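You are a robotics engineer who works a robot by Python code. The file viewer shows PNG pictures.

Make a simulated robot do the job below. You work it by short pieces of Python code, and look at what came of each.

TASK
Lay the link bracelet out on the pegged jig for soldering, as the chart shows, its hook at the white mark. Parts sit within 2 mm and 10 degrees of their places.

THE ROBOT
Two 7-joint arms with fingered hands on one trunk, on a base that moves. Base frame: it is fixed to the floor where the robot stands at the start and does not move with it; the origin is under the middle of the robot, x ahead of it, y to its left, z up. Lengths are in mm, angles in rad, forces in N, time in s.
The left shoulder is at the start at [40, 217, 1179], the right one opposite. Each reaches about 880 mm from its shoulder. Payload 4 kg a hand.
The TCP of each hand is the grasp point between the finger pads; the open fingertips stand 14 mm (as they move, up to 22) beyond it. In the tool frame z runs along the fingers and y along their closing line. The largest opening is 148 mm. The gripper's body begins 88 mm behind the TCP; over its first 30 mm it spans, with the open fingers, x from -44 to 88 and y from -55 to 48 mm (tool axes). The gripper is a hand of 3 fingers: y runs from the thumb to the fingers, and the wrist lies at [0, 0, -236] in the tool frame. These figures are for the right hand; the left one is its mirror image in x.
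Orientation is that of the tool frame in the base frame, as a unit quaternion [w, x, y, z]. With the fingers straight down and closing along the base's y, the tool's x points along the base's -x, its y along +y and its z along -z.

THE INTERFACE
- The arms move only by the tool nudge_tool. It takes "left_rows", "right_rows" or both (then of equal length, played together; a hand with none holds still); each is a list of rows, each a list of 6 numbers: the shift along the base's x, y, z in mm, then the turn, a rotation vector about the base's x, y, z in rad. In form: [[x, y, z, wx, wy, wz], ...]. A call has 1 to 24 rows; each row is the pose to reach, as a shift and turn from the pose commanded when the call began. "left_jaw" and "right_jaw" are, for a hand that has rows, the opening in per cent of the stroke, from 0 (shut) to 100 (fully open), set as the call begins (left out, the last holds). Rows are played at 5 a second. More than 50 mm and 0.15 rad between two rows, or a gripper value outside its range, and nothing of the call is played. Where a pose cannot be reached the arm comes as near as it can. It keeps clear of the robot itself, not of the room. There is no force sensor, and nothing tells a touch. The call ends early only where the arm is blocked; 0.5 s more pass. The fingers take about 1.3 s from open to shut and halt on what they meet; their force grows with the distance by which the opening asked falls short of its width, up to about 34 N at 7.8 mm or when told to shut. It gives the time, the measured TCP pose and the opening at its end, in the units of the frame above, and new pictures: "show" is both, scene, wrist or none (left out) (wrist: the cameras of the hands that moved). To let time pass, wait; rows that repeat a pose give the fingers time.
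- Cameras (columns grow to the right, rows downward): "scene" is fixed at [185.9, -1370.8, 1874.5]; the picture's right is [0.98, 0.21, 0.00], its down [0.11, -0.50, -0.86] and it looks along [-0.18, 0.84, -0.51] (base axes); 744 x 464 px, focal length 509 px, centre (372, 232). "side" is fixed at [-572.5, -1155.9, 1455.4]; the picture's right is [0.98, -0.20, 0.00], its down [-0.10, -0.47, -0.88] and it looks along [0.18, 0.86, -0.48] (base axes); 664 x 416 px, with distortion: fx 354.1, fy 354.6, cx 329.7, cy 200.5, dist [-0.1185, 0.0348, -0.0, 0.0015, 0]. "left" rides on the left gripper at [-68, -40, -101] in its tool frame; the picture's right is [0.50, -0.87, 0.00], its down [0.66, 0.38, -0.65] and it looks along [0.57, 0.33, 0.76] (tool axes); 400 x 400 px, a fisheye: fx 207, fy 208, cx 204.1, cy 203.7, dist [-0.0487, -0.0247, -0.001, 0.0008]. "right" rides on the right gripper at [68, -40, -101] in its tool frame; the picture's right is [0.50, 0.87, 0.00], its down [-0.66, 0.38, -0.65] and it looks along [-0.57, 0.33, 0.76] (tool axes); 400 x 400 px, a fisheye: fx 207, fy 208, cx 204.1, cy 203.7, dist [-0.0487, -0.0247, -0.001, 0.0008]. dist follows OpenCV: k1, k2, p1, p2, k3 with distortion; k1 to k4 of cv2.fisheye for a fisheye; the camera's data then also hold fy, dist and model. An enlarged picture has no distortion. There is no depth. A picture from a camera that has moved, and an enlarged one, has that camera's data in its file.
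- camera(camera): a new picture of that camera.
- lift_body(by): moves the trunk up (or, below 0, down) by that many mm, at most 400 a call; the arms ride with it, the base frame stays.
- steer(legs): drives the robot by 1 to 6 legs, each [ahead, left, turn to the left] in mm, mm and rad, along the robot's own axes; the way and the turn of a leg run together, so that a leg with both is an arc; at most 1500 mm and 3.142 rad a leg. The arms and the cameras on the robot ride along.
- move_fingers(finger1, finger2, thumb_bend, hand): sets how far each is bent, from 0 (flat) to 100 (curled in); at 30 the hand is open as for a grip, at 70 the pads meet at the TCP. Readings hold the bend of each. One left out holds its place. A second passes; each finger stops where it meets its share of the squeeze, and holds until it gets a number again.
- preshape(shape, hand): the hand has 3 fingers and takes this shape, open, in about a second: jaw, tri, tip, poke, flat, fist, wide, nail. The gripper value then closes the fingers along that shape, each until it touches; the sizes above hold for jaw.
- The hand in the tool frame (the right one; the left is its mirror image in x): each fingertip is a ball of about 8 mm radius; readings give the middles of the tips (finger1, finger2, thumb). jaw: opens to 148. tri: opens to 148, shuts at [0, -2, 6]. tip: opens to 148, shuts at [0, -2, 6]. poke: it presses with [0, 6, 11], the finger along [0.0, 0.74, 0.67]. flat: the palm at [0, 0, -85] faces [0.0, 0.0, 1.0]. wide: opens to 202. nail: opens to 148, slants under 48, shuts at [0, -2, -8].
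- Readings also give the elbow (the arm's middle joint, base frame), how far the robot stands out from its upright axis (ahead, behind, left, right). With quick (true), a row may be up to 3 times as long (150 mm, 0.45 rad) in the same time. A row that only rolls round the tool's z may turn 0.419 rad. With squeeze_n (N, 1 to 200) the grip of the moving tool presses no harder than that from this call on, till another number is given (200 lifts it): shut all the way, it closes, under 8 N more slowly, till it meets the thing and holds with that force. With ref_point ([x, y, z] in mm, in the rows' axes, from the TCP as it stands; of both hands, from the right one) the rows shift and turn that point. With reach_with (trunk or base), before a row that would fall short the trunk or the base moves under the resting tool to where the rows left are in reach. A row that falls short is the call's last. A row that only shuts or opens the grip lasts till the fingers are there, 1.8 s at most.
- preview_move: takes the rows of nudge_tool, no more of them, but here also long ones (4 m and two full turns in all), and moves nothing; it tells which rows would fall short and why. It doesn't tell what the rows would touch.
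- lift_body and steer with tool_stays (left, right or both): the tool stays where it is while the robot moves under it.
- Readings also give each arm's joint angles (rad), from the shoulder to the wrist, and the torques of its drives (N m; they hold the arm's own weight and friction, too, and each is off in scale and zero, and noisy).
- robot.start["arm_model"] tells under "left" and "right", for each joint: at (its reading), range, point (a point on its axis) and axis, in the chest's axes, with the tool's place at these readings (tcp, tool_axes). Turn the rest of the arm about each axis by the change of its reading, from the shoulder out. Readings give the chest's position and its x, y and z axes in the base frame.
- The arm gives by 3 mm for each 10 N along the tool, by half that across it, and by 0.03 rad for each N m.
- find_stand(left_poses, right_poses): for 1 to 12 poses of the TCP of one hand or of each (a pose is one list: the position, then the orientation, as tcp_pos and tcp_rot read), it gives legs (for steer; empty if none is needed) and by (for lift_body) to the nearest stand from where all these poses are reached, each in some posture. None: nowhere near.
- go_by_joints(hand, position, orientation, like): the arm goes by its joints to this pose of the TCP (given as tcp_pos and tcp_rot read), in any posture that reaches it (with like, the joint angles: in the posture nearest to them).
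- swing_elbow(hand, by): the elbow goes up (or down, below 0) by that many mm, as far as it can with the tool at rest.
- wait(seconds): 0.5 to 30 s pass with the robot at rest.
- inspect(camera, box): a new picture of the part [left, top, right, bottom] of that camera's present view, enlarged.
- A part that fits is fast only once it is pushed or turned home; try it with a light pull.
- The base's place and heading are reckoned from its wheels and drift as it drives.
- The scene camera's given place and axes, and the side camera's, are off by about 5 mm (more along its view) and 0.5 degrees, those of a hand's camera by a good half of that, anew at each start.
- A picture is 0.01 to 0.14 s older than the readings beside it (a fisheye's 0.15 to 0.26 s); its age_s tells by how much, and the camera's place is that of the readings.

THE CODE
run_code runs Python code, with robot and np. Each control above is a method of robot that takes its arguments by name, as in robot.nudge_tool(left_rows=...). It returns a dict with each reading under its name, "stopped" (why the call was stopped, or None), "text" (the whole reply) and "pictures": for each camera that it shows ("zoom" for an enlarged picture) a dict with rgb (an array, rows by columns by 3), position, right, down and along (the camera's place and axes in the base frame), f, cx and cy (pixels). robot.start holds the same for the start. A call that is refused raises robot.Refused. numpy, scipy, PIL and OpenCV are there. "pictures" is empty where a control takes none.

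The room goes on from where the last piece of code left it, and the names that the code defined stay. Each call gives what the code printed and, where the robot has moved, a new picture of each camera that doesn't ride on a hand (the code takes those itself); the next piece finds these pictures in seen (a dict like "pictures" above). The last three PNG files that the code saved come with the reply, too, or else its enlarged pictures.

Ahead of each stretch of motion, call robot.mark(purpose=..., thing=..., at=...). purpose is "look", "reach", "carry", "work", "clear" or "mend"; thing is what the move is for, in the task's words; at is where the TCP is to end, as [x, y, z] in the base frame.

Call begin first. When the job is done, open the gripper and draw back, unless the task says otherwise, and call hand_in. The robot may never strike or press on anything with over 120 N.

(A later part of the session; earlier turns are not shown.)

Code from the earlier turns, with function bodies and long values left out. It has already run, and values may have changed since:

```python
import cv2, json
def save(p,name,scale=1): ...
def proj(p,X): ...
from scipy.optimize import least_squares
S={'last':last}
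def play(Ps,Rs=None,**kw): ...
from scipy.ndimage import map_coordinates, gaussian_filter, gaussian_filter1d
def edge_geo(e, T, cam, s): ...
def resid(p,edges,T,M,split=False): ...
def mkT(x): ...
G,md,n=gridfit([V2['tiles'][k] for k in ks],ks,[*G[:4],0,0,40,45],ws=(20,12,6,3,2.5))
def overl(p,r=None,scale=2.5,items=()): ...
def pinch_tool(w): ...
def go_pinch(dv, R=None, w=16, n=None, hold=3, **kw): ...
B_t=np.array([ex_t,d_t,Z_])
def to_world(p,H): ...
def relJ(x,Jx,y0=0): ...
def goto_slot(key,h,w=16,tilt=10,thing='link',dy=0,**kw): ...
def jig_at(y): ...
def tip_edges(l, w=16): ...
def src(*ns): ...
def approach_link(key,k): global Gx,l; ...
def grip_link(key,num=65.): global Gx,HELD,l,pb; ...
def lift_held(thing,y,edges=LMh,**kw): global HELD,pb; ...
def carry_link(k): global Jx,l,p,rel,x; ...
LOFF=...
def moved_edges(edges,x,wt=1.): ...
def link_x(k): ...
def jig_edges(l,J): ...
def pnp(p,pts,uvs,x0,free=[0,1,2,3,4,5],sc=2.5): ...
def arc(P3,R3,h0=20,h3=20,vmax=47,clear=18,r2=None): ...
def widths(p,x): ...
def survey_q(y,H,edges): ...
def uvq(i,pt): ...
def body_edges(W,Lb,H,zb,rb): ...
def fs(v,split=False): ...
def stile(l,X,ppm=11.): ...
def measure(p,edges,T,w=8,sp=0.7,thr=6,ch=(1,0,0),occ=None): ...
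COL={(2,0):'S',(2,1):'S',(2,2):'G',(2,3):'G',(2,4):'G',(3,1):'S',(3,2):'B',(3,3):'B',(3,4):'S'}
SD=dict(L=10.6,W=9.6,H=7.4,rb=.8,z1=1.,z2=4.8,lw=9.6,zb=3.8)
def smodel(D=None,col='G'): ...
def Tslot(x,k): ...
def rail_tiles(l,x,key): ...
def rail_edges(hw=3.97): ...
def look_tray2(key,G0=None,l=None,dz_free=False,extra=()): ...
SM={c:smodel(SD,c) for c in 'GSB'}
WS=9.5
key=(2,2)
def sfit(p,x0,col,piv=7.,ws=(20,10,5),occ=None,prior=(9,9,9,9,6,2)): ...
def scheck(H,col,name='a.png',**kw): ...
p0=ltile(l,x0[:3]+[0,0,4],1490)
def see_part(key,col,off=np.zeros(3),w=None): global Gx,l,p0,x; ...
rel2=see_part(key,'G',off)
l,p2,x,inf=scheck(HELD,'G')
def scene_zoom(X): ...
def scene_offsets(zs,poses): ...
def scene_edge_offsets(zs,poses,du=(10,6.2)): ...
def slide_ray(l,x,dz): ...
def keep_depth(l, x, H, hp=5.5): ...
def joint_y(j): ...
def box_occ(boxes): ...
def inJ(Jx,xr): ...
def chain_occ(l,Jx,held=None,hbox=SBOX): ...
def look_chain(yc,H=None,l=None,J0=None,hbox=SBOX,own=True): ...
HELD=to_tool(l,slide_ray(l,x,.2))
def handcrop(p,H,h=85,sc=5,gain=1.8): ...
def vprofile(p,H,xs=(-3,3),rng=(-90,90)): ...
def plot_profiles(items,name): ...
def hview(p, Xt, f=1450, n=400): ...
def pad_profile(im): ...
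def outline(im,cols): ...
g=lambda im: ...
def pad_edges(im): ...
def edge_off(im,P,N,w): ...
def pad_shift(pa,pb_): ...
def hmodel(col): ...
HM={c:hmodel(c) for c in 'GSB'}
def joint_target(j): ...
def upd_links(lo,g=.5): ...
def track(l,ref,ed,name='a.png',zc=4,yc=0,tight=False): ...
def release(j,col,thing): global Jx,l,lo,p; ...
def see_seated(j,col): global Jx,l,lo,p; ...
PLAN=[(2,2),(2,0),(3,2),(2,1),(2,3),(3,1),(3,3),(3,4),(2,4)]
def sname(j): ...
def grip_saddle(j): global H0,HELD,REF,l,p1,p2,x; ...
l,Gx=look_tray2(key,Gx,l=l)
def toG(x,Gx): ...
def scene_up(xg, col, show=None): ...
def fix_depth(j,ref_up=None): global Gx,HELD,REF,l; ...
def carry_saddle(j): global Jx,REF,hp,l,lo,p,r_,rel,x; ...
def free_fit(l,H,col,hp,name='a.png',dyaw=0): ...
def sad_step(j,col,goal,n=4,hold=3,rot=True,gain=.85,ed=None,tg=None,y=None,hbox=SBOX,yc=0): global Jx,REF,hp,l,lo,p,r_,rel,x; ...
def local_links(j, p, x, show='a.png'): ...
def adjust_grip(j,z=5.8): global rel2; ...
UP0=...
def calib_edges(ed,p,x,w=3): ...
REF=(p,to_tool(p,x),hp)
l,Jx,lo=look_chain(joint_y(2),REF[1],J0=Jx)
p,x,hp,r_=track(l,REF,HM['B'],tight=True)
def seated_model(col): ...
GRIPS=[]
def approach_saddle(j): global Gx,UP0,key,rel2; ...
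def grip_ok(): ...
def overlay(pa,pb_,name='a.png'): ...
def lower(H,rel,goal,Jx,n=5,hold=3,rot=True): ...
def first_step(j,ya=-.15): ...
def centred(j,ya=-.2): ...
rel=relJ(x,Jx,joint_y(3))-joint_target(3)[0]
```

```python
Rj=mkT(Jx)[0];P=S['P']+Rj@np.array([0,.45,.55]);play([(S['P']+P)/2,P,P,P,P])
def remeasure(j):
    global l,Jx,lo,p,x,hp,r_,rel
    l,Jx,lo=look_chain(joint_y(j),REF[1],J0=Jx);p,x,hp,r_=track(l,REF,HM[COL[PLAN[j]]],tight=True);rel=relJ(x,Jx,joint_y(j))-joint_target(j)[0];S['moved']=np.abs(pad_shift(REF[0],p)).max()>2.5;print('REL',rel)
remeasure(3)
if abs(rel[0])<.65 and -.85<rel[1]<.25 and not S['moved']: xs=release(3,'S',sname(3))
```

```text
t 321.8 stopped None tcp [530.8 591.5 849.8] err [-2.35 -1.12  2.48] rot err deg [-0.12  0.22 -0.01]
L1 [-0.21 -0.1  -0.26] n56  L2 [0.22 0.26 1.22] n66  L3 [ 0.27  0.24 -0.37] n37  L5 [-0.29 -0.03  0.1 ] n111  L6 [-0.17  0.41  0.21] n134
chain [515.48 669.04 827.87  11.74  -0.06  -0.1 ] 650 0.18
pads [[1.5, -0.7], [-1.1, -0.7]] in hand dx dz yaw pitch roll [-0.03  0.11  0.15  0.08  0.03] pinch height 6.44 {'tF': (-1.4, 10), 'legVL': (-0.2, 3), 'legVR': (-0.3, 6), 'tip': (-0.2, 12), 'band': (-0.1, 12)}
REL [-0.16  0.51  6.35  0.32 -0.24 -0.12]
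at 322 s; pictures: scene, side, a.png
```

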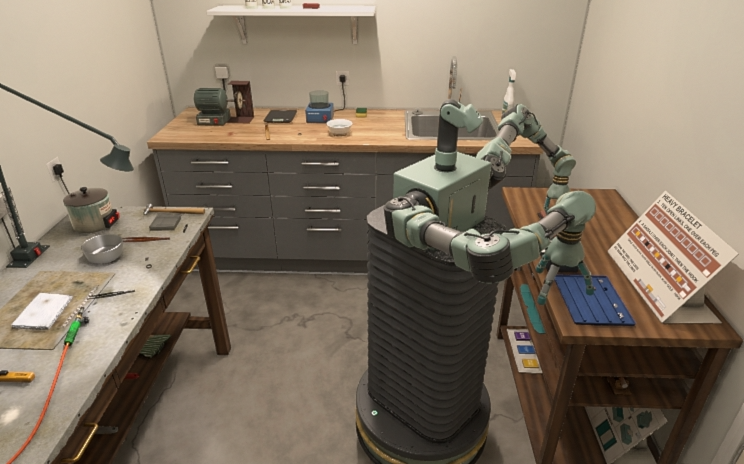

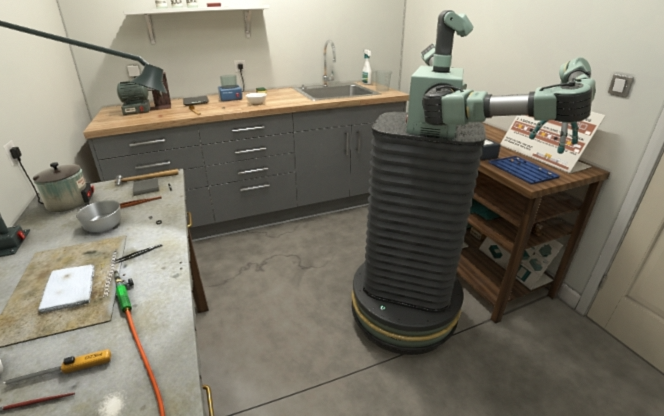

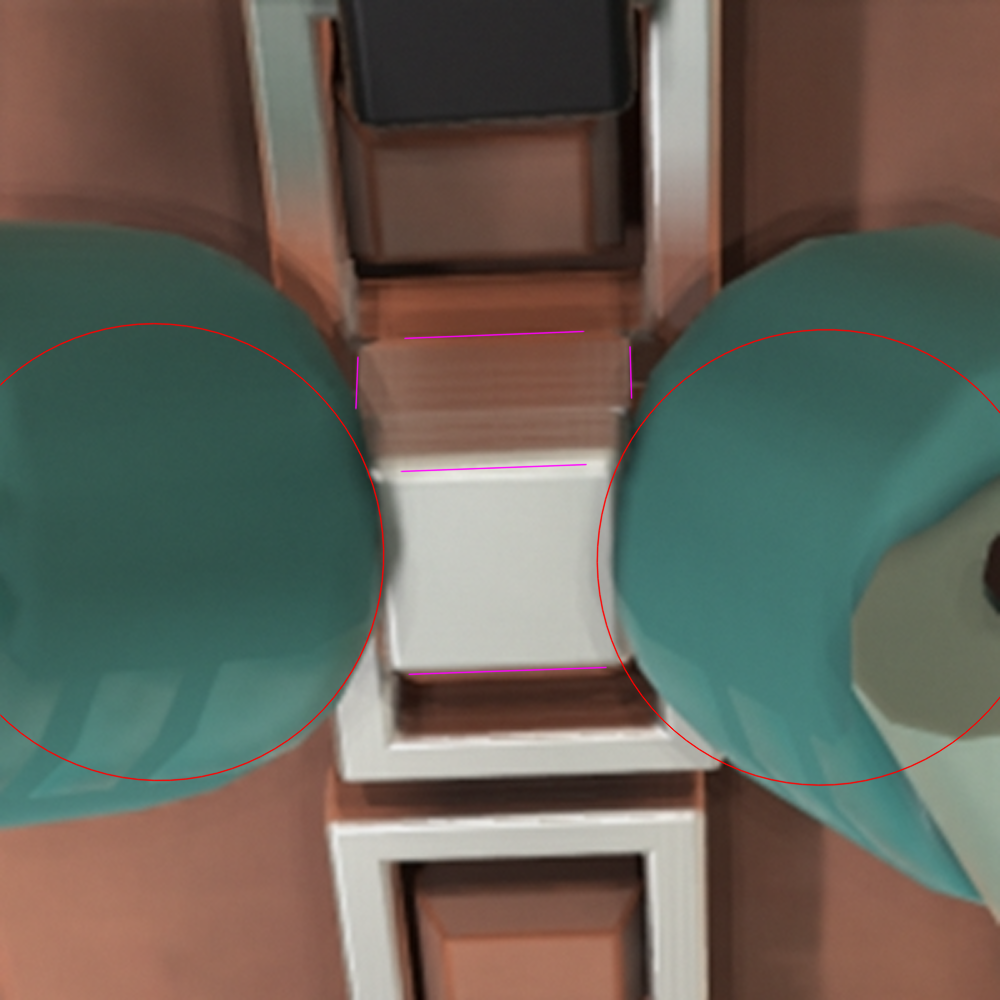

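```python
sad_step(3,'S',[0,-.25,5.7],n=2,rot=False,gain=.9)
if abs(rel[0])<.65 and -.85<rel[1]<.25 and not S['moved']: xs=release(3,'S',sname(3))
```

```text
t 322.9 stopped None tcp [531.6 591.5 846.8] err [-1.83 -0.48  0.13] rot err deg [-0.12  0.22 -0.01]
L1 [-0.24 -0.07 -0.25] n56  L2 [0.25 0.17 1.19] n66  L3 [ 0.26  0.25 -0.34] n38  L5 [-0.33  0.   -0.11] n111  L6 [-0.09  0.39  0.13] n134
chain [514.42 669.26 828.09  11.88  -0.01  -0.06] 666 0.27
pads [[1.4, -0.6], [-1.1, -0.6]] in hand dx dz yaw pitch roll [-0.02  0.04  0.11  0.21  0.03] pinch height 6.51 {'tF': (-0.2, 10), 'legVL': (-0.2, 4), 'legVR': (-0.3, 6), 'tip': (0.2, 12), 'band': (-0.1, 10)}
REL [ 0.02 -0.66  5.4   0.26 -0.08 -0.1 ] arm err [ 0.04 -0.48 -0.3 ] touch at 4.04
t 324.3 None bend [65.0, 42.0, 65.0] tips [[-14.9, 9.2, 5.6], [-0.3, -18.3, 5.4]] dist 31.14
L1 [-0.24 -0.09 -0.22] n56  L2 [0.21 0.25 1.21] n66  L3 [ 0.31  0.18 -0.3 ] n47  L4 [ 0.57  0.46 -0.18] n46  L5 [-0.33 -0.    0.16] n134  L6 [-0.18  0.4  -0.11] n117
chain [514.36 669.19 828.11  11.87   0.06   0.06] 710 0.21
seated [-0.04  0.12  0.3   0.62 -0.    0.  ] 44 0.81 {'tL': (0.8, 11), 'tF': (0.1, 10), 'tR': (-1.1, 11), 'band': (0.4, 12)}
at 324 s; pictures: scene, side, a.png
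```

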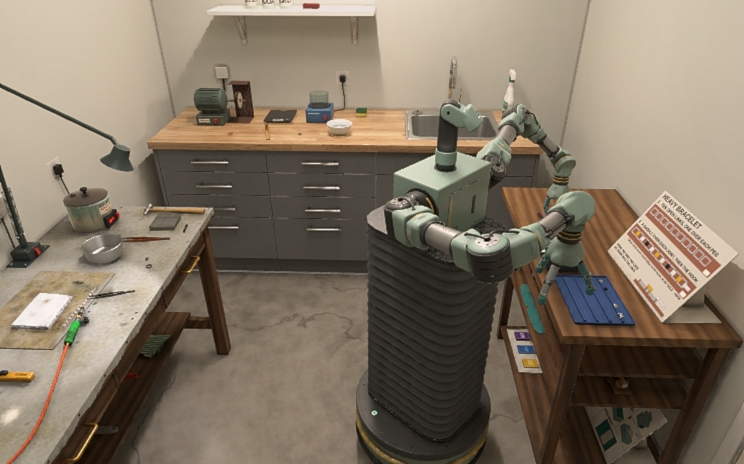

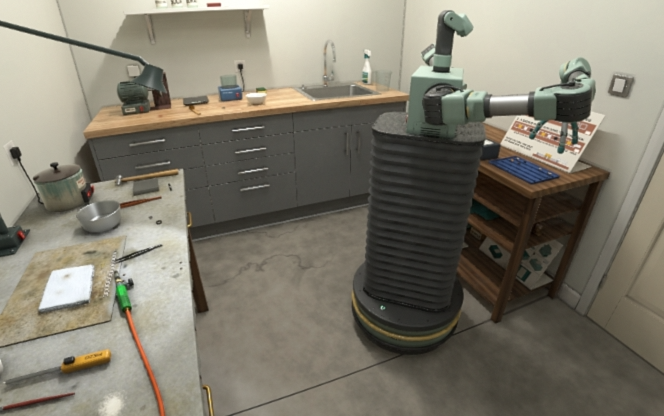

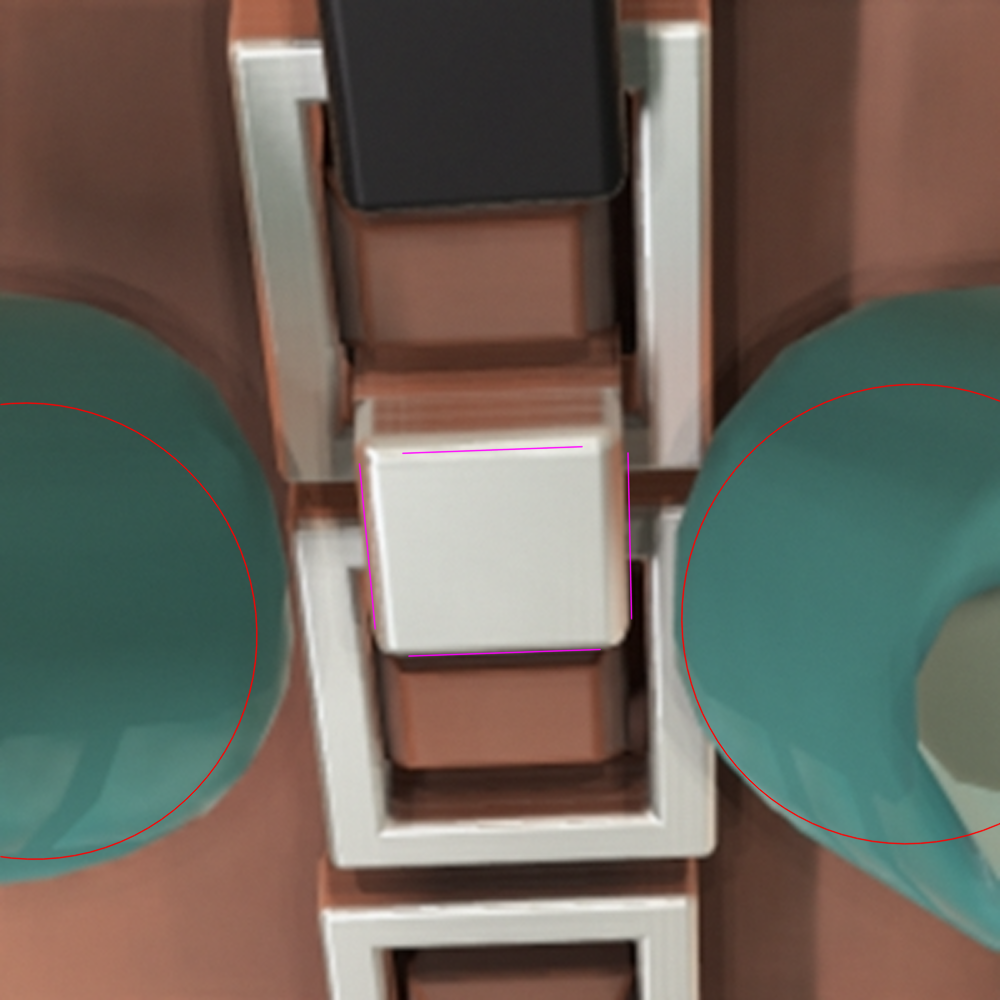

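```python
LOFF.update({2:(.22,.22,1.2),3:(.3,.19,-.5),4:(.42,.43,-.1),5:(-.32,.01,.1),6:(-.14,.4,.05)})
GAPREF=(REF[0],8.05)
def pad_shift(pa,pb_):
    Xt=pinch_tool(WS);A,B=hview(pa,Xt),hview(pb_,Xt);P,N=pad_edges(A);o,_=edge_off(A,P,N,3);P=P+o[:,None]*N;out=[]
    dt=cv2.distanceTransform(1-cv2.morphologyEx(pad_profile(B),cv2.MORPH_GRADIENT,np.ones((2,2),np.uint8)),cv2.DIST_L2,3)
    for s in(-1,1):
        q=s*(P[:,0]-200)>0;g=np.array([(a,b) for a in range(-20,21) for b in range(-16,17)],float)
        c=[np.minimum(map_coordinates(dt,[P[q,1]+d[1],P[q,0]+d[0]],order=1,mode='nearest'),4).mean() for d in g];d=g[int(np.argmin(c))]
        for w in(4,3,3):
            o,sc=edge_off(B,P[q]+d,N[q],w);d=d+least_squares(lambda v:N[q]@v-o,[0,0],loss='cauchy',f_scale=.7).x
        out.append(d)
    return np.array(out)
def overlap(p): d=pad_shift(GAPREF[0],p);return (9.63-(GAPREF[1]+(d[1,0]-d[0,0])/11.2))/2
print(overlap(p2),overlap(REF[0]),np.round(pad_shift(p2,REF[0]),1))
def grip_ok(): return 4.5<rel2[2]<6.25 and abs(rel2[0])<1.1 and abs(rel2[1])<1.2
def approach_saddle(j):
    global Gx,key,rel2,UP0
    key=PLAN[j];col=COL[key]
    r=goto_slot(key,16,w=WS,thing=sname(j),squeeze_n=3);Gx=G.copy()
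    rel=see_part(key,col);assert np.abs(rel[:2]).max()<3.5 and 12<rel[2]<20
    S['toff']=S['toff']-.4*(rel-[0,0,16])@B_t;oh=S['P'][2]-rel[2]
    cmd=-rel*.7;cmd[2]=5.35+817.5+.1*(oh-816.8)-S['P'][2];go_pinch(cmd@B_t,w=WS,n=5,hold=3)
    rel2=see_part(key,col);print('move err',rel2-rel-cmd);GRIPS.append((key,oh,S['P'][2]-rel2[2]));print(GRIPS[-1])
    UP0=scene_up(toG(x,Gx),col);print(UP0)
    save({'rgb':overl(p0,items=[(SM[col],mkT(x),(255,0,255))])},'a.png')
approach_saddle(4)
if grip_ok(): grip_saddle(4);fix_depth(4,UP0[0] if len(UP0[1])==2 else None);print(REF[2],overlap(p2))
```

```text
0.6752521083413479 0.9038812495663513 [[ 9.  -5.6]
 [ 3.4 -4.4]]
arc len 505 rows 15 step 45 up 70 140 part clear 22 top 919
t 328.2 stopped None tcp [627.  154.  835.8] err [-1.97 -3.43  2.66] rot err deg [0.08 0.09 0.06]
tray [570.16  15.25 810.52  10.23   0.1   -0.3 ] dz 0.00 0.32 473
part off [-0.04  0.05  0.  ] 0.2063829165594928 71 0.15 pinch rel [-0.17 -1.69 16.18]
t 329.9 stopped None tcp [628.7 156.8 822.8] err [-0.18 -1.81 -0.07] rot err deg [0.08 0.09 0.06]
tray [569.34  17.04 811.48  10.17  -0.01  -0.32] dz 0.00 0.36 450
part off [-0.01  0.03  0.  ] 0.27159339206536437 71 0.14 pinch rel [1.39 0.26 4.92]
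move err [ 1.44  0.76 -1.  ]
((2, 3), np.float64(816.9524121622366), np.float64(817.9483742967584))
(-0.4929289367826031, {'tF': 0.54, 'tN': 0.46})
at 330 s; pictures: scene, side, a.png
```

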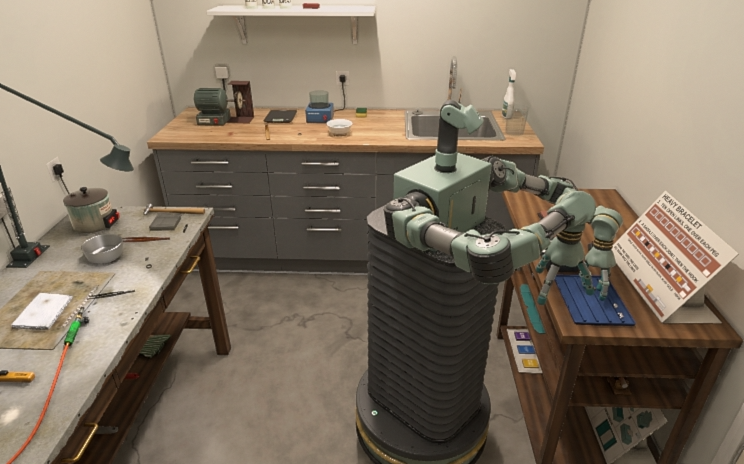

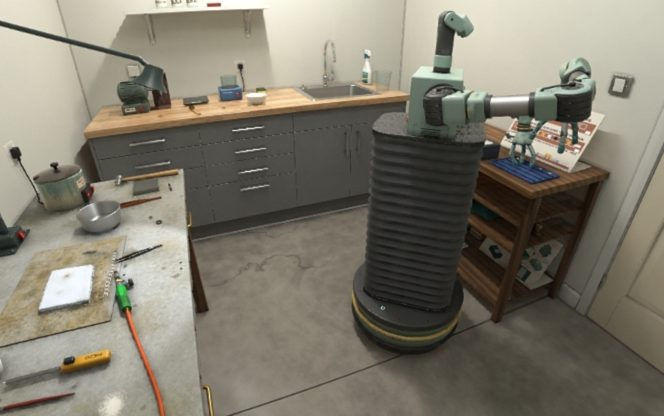

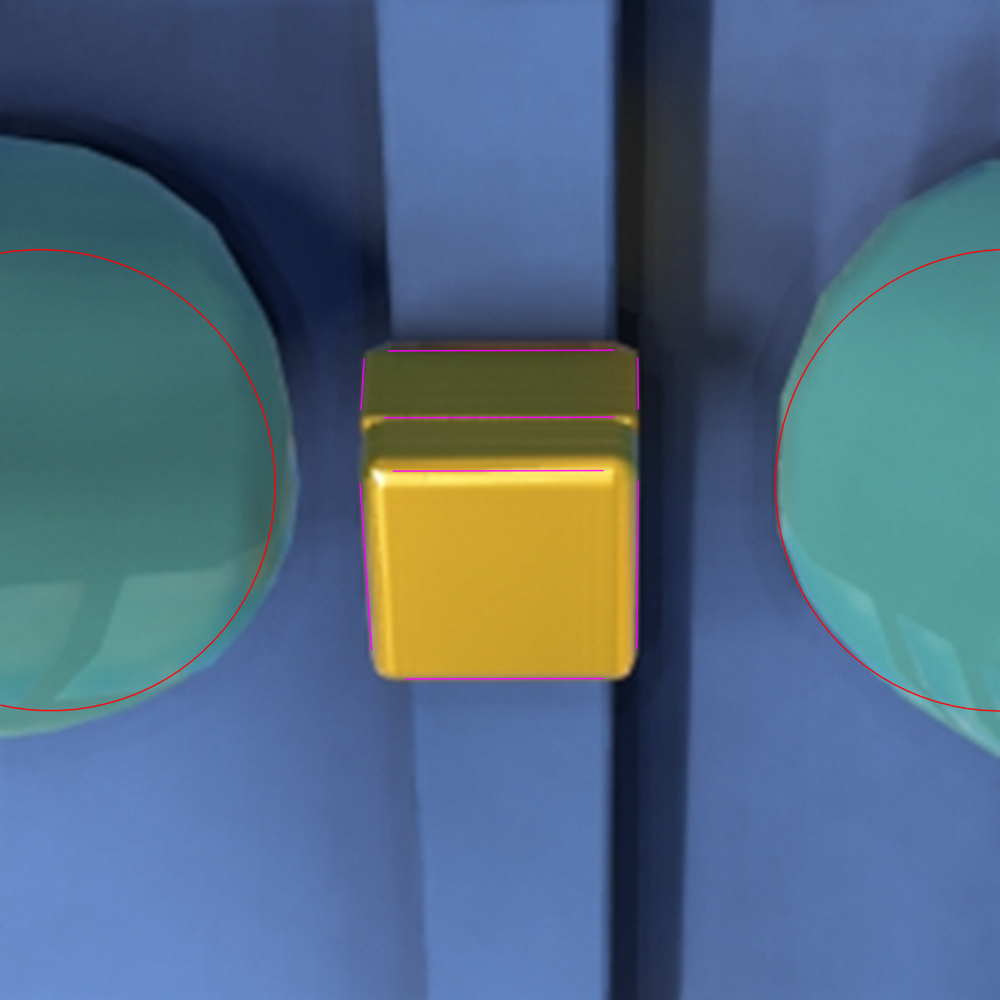

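```python
adjust_grip(4,5.4);print(rel2,grip_ok())
if grip_ok():
    grip_saddle(4);fix_depth(4,UP0[0])
```

```text
t 331.0 stopped None tcp [627.2 157.2 825.8] err [-0.62 -1.02  2.45] rot err deg [0.08 0.09 0.06]
tray [570.32  15.15 810.05  10.29  -0.02  -0.33] dz 0.00 0.32 452
part off [-0.01 -0.02  0.  ] 0.12716748812075096 71 0.11 pinch rel [-0.93  1.08  5.34]
[-0.93  1.08  5.34] True
t 332.2 None bend [66.0, 42.0, 66.0] tips [[-12.9, 8.1, 6.1], [0.6, -13.9, 5.6]] dist 25.82
t 333.3 bend [67.0, 42.0, 67.0] tips [[-11.9, 7.4, 6.0], [0.6, -13.9, 5.6]] dist 24.7 [627.2, 157.1, 825.8]
held moved: tips [-1.23 -1.51  0.01] top [-1.2  -1.5   0.01] [ 6.9  -0.12  0.29] 38 0.15 {'tL': (0.0, 2), 'tF': (0.1, 10), 'legB': (0.1, 11), 'legT': (0.1, 10)}
t 334.6 stopped None tcp [626.4 156.7 827.9] err [-1.42 -1.52  0.95] rot err deg [0.08 0.09 0.06]
held moved: tips [1.18 1.21 0.  ] top [ 1.21  1.01 -0.  ] [0.48 1.68 0.23] 38 0.17 {'tL': (0.0, 2), 'tF': (0.0, 10), 'legB': (0.2, 11), 'legT': (0.0, 10)}
pinch height 5.336558970110332 5.438070015413041 pads [[12.3, -9.5], [15.1, -9.4]] tilt [7.49 1.6  0.58]
tray [569.79  16.4  810.99  10.29   0.01  -0.28] dz 0.00 0.27 387
scene -0.8541738554575049 {'tF': 0.38, 'tN': 0.52} depth fix -0.1146809265634609
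at 335 s; pictures: scene, side, a.png, b.png, c.png
```

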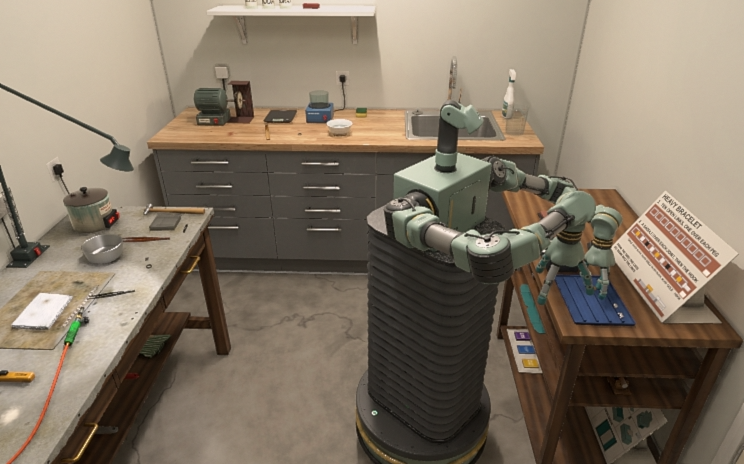

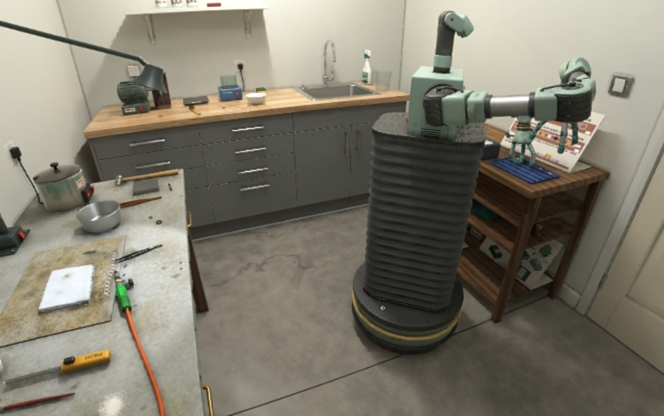

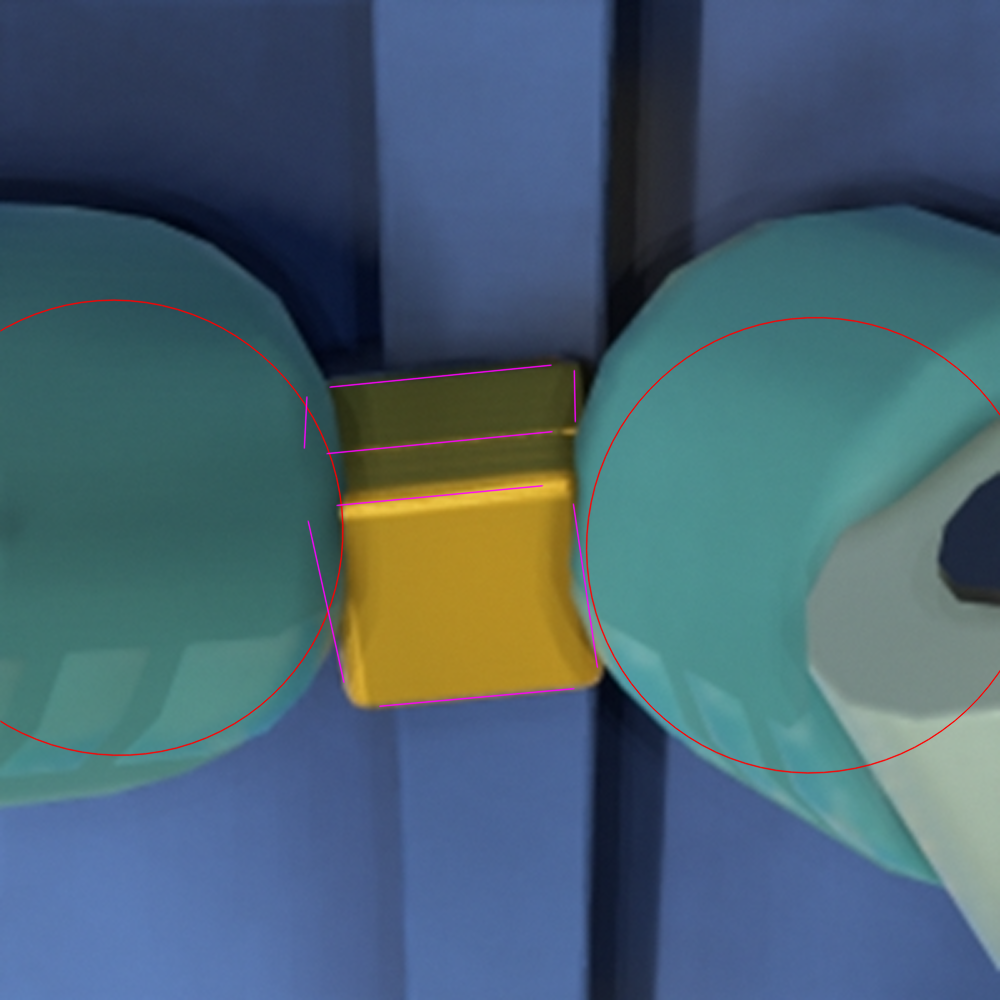

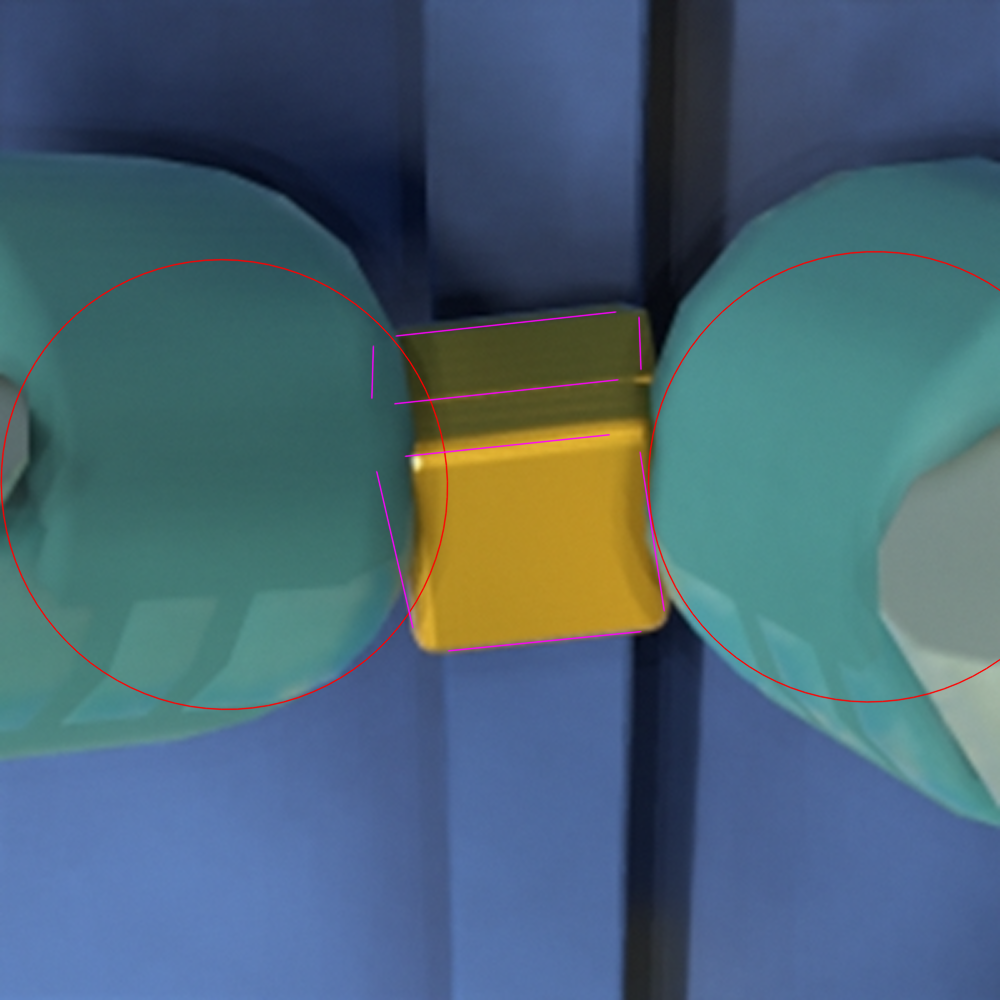

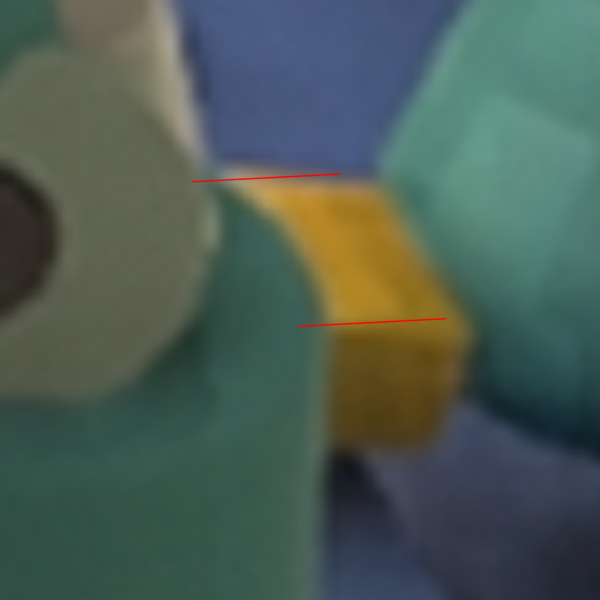

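```python
pf,xf=free_fit(l,HELD,'G',REF[2]);print(xf-to_world(l,HELD),xf[3:]-Gx[3:6],overlap(pf))
from PIL import Image
Image.fromarray(handcrop(pf,HELD)).save('b.png')
```

```text
{}
[-42.49 -12.9    1.03   1.94   0.     0.  ] [9.42 1.56 0.53] 1.061577106860951
at 335 s; pictures: a.png, b.png
```

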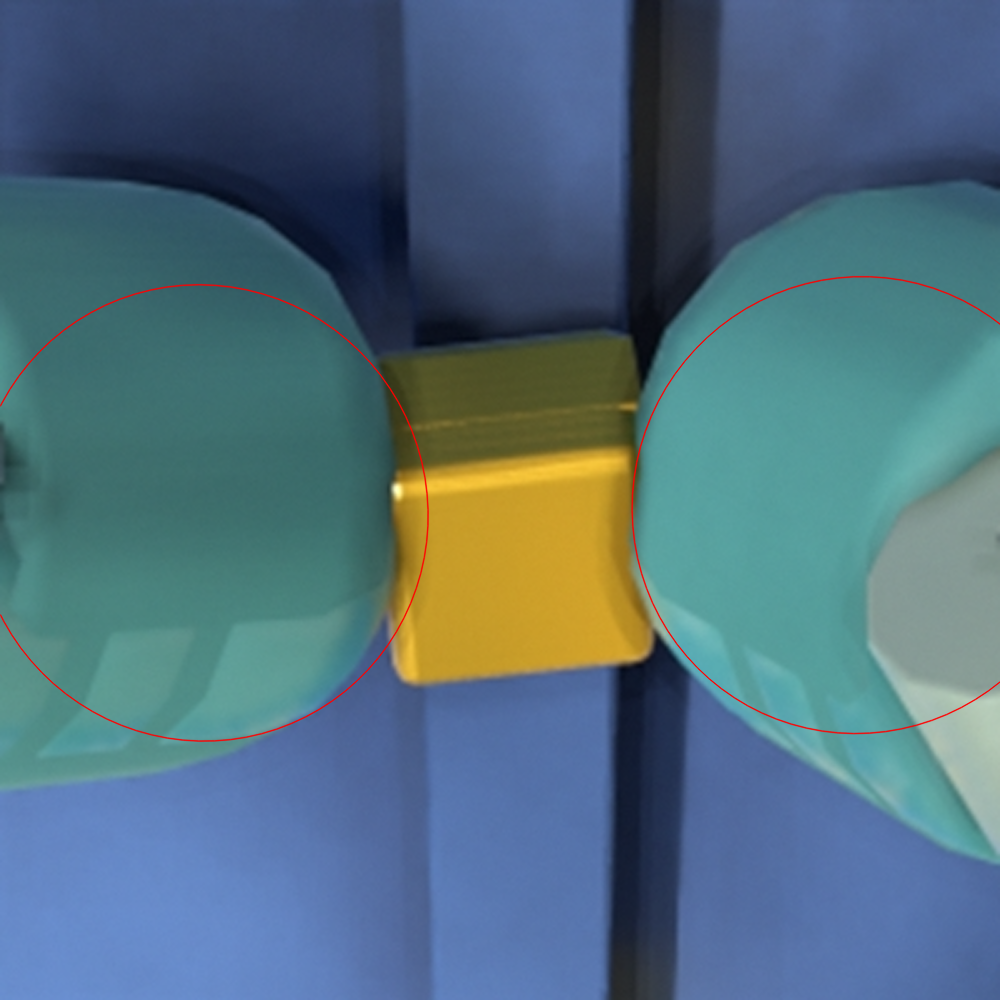

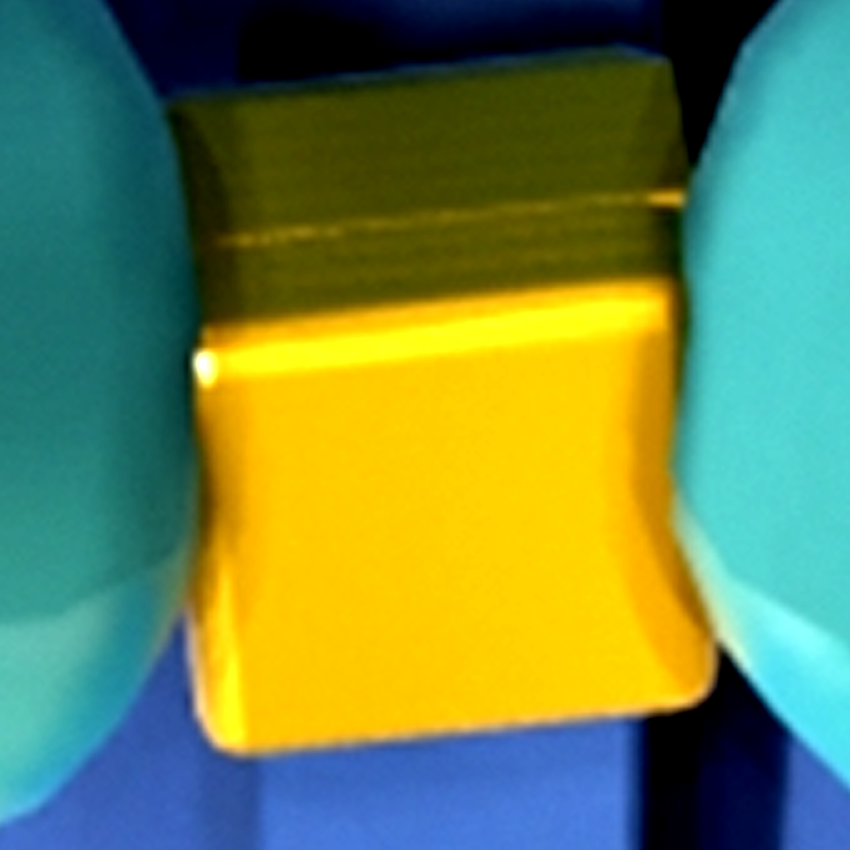

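```python
xh=to_world(l,HELD)
print(SD)
for e in SM['G']+HM['G']: print(e['tag'],{k:(np.round(v,2).tolist() if isinstance(v,np.ndarray) else v) for k,v in e.items() if k!='tag'})
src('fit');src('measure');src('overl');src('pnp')
save({'rgb':overl(pf,items=[(SM['G'],mkT(xh),(255,0,255))])},'a.png')
```

```text
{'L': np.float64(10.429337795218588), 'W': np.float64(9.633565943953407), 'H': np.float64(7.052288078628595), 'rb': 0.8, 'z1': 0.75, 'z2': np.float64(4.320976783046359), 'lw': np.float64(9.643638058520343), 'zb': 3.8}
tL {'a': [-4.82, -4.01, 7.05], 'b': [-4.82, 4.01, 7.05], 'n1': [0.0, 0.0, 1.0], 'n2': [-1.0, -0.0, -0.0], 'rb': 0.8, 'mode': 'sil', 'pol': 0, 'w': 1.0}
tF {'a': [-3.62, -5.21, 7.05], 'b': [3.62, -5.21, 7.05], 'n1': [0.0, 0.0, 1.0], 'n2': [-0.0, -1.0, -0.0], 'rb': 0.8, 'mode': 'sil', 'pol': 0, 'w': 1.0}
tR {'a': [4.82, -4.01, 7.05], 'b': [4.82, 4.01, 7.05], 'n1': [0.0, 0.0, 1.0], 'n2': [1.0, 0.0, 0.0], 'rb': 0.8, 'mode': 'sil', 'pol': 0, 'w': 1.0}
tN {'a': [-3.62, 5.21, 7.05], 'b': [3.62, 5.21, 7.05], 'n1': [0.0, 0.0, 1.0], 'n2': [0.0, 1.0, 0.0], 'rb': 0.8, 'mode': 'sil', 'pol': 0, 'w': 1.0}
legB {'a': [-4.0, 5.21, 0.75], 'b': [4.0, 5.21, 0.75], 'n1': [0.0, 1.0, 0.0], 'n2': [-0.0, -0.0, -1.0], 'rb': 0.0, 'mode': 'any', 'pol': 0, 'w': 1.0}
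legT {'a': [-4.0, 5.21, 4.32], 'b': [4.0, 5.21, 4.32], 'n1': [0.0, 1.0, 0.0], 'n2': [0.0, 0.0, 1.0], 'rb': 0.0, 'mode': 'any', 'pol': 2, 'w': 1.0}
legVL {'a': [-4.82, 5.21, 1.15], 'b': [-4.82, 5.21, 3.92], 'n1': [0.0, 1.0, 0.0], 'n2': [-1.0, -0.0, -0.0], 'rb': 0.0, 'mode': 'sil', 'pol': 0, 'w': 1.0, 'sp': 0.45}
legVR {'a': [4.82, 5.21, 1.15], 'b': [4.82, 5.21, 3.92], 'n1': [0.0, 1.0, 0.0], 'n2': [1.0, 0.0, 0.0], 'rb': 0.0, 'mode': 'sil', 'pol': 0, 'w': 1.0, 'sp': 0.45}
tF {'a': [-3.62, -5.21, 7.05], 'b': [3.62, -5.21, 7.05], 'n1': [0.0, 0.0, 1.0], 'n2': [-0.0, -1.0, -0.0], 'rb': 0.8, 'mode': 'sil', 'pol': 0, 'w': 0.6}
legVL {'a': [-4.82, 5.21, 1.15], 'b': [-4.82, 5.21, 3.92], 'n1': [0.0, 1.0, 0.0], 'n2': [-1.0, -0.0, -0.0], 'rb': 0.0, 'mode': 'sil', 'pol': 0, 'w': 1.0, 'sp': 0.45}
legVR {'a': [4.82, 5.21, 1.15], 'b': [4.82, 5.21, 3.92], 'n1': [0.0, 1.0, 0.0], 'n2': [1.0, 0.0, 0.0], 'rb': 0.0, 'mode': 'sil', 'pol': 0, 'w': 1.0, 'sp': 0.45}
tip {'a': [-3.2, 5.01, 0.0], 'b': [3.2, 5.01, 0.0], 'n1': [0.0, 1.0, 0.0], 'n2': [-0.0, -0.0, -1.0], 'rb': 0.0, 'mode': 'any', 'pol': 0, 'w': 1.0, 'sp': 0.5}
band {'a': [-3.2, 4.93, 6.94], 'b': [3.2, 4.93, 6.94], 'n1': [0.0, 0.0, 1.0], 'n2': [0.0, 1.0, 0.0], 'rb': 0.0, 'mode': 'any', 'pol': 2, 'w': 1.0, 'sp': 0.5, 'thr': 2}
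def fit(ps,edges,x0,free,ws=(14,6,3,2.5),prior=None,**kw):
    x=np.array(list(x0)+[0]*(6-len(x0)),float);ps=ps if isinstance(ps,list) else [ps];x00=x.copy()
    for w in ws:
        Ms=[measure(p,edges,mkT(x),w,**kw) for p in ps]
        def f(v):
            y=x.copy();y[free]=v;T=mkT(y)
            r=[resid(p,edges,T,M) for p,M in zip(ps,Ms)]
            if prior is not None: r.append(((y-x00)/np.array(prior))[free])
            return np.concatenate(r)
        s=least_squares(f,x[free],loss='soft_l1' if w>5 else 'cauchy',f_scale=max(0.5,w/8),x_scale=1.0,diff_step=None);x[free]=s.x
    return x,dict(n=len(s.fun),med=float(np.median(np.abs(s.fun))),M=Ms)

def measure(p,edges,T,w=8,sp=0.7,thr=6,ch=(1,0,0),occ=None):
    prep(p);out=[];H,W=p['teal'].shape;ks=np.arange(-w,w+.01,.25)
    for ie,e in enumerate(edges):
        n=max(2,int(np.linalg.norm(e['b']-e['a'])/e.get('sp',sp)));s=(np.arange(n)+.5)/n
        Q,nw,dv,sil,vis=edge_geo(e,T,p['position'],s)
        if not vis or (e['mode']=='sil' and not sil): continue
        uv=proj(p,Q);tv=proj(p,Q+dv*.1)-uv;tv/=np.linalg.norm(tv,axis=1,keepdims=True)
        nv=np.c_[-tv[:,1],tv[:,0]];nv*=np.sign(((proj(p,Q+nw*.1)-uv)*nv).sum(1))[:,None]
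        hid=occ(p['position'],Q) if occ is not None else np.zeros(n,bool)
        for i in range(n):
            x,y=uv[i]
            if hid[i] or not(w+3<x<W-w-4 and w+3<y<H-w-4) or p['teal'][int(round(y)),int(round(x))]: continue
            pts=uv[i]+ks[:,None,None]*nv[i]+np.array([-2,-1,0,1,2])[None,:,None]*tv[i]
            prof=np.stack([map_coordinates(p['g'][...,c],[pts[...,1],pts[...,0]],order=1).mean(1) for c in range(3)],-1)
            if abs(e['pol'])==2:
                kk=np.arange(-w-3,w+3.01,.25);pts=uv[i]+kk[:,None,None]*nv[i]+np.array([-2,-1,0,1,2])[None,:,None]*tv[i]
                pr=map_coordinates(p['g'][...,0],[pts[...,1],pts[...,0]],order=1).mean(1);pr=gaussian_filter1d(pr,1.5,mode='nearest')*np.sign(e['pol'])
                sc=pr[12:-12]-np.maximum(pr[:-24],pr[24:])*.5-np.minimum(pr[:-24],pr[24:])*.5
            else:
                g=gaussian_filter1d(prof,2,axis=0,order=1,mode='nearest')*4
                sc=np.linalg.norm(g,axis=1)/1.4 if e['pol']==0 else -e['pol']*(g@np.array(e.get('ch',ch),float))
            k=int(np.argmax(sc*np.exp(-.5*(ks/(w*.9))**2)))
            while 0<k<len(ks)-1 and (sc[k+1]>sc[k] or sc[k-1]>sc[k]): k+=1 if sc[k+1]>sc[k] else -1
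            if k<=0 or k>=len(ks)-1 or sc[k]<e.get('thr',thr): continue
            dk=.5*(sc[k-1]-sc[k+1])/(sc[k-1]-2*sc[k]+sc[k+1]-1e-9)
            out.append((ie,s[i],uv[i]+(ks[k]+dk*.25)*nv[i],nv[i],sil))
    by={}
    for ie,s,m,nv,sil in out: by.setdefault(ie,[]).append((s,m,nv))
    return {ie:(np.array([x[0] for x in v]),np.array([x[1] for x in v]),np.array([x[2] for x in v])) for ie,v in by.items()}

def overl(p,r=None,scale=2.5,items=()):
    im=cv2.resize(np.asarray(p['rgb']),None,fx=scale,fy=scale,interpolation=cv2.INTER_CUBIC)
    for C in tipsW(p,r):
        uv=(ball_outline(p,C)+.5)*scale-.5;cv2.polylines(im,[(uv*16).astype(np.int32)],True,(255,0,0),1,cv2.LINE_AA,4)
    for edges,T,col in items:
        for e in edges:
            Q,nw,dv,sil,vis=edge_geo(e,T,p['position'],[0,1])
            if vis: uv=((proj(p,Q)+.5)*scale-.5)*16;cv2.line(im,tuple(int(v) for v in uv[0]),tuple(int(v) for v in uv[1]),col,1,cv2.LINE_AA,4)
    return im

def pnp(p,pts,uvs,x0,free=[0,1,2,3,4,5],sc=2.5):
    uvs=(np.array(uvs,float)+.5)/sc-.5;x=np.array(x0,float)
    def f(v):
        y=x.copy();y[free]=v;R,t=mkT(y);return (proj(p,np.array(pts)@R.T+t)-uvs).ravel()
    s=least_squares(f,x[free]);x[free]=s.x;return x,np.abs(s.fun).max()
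at 335 s; pictures: a.png
```

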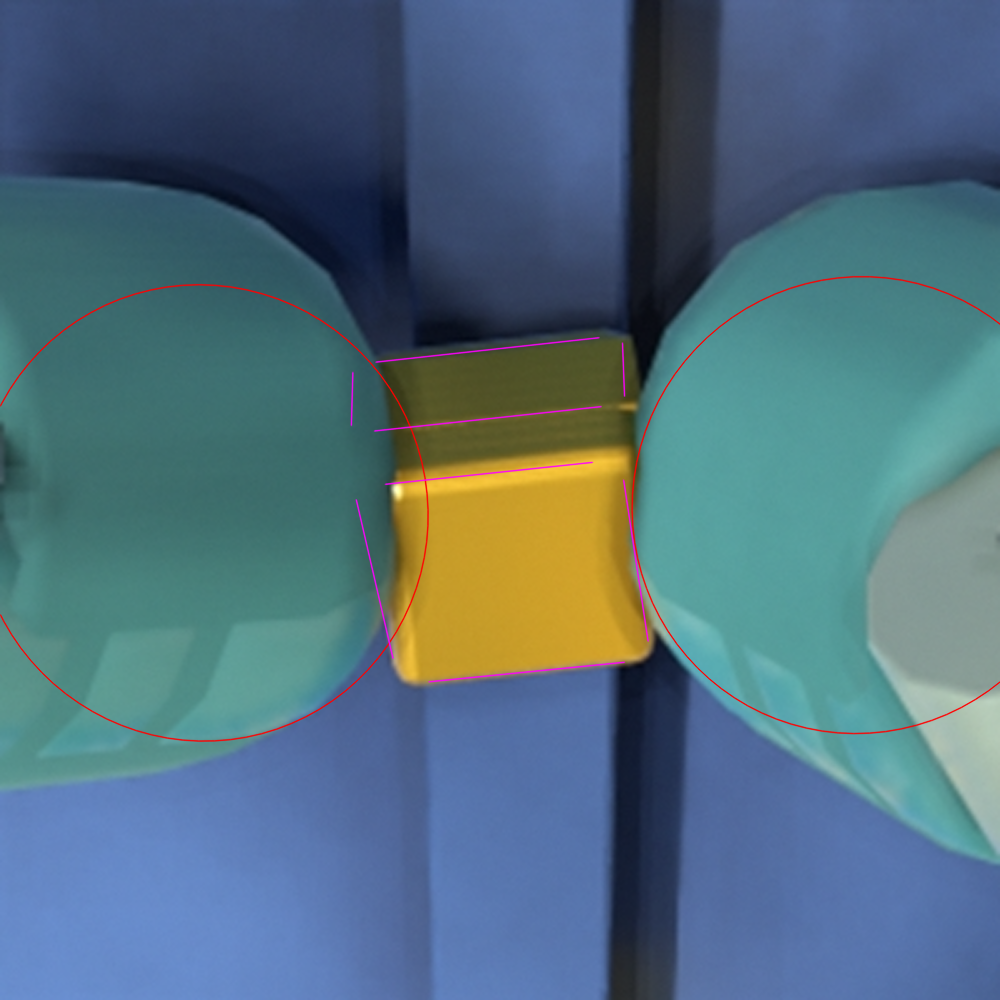

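```python
def man_fit(p,x0,col,extra,free=[0,1,3,4,5],prior=(9,9,9,9,6,4),sc=2.5,base=('tF','legT','legB')):
    ed=[e for e in SM[col] if e['tag'] in base];x=np.array(x0,float);E_={e['tag']:e for e in SM[col]}
    for it in range(3):
        M=measure(p,ed,mkT(x),3,thr=3)
        def f(v):
            y=x.copy();y[free]=v;T=mkT(y);r=[resid(p,ed,T,M)]
            for tag,uv in extra:
                Q=edge_geo(E_[tag],T,p['position'],[0,1])[0];a,b=proj(p,Q);u=(np.array(uv)+.5)/sc-.5;t=(b-a)/np.linalg.norm(b-a);r.append([2*((u-a)[0]*t[1]-(u-a)[1]*t[0])])
            r.append(((y-x0)/np.array(prior))[free]);return np.concatenate(r)
        s=least_squares(f,x[free],loss='soft_l1',f_scale=.7);x[free]=s.x
    print('manual residuals',np.round(s.fun[-len(free)-len(extra):-len(free)]/2,2),'med',np.median(np.abs(s.fun)))
    return x
im=overl(pf);a=im[310:430,580:700];b=im[590:710,360:480];c=im[570:690,590:710]
ims=[]
for q,(ox,oy) in zip((a,b,c),((580,310),(360,590),(590,570))):
    q=np.clip(cv2.resize(q,None,fx=4,fy=4,interpolation=cv2.INTER_CUBIC).astype(float)*1.5,0,255).astype(np.uint8).copy()
    for k in range(0,120,20):
        cv2.putText(q,str(ox+k),(k*4,12),0,.4,(255,255,255));cv2.line(q,(k*4,14),(k*4,24),(255,255,255));cv2.putText(q,str(oy+k),(0,k*4+4),0,.4,(255,255,255))
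    ims.append(q)
Image.fromarray(np.hstack(ims)).save('a.png')
```

```text
at 335 s; pictures: a.png
```

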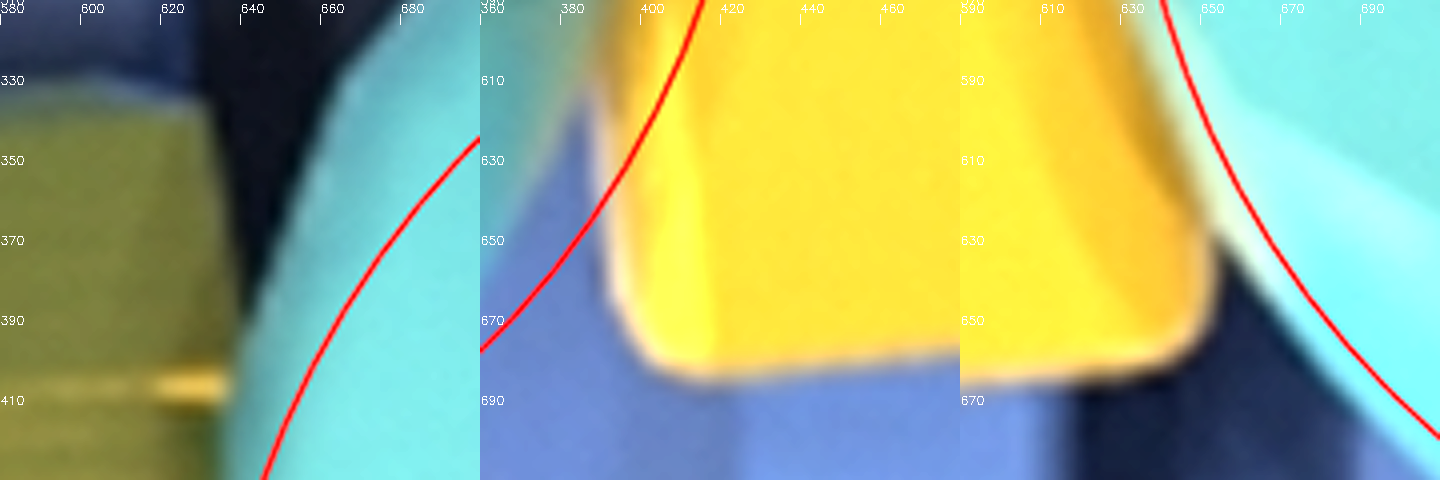

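```python
ex=[('legVR',(632.5,340)),('legVR',(636,360)),('legVR',(640,382)),('tL',(387.5,620)),('tL',(390,640)),('tL',(392.5,660)),('tR',(653.5,636))]
xm=man_fit(pf,xh,'G',ex);print(xm-xh,xm[3:]-Gx[3:6])
save({'rgb':overl(pf,items=[(SM['G'],mkT(xm),(255,0,255))])},'a.png')
```

```text
manual residuals [ 0.01  0.04  0.13  0.17 -0.02 -0.2   0.24] med 0.2450413548418925
[-0.15 -0.1   0.   -5.07 -0.55  5.08] [2.42 1.01 5.61]
at 335 s; pictures: a.png
```

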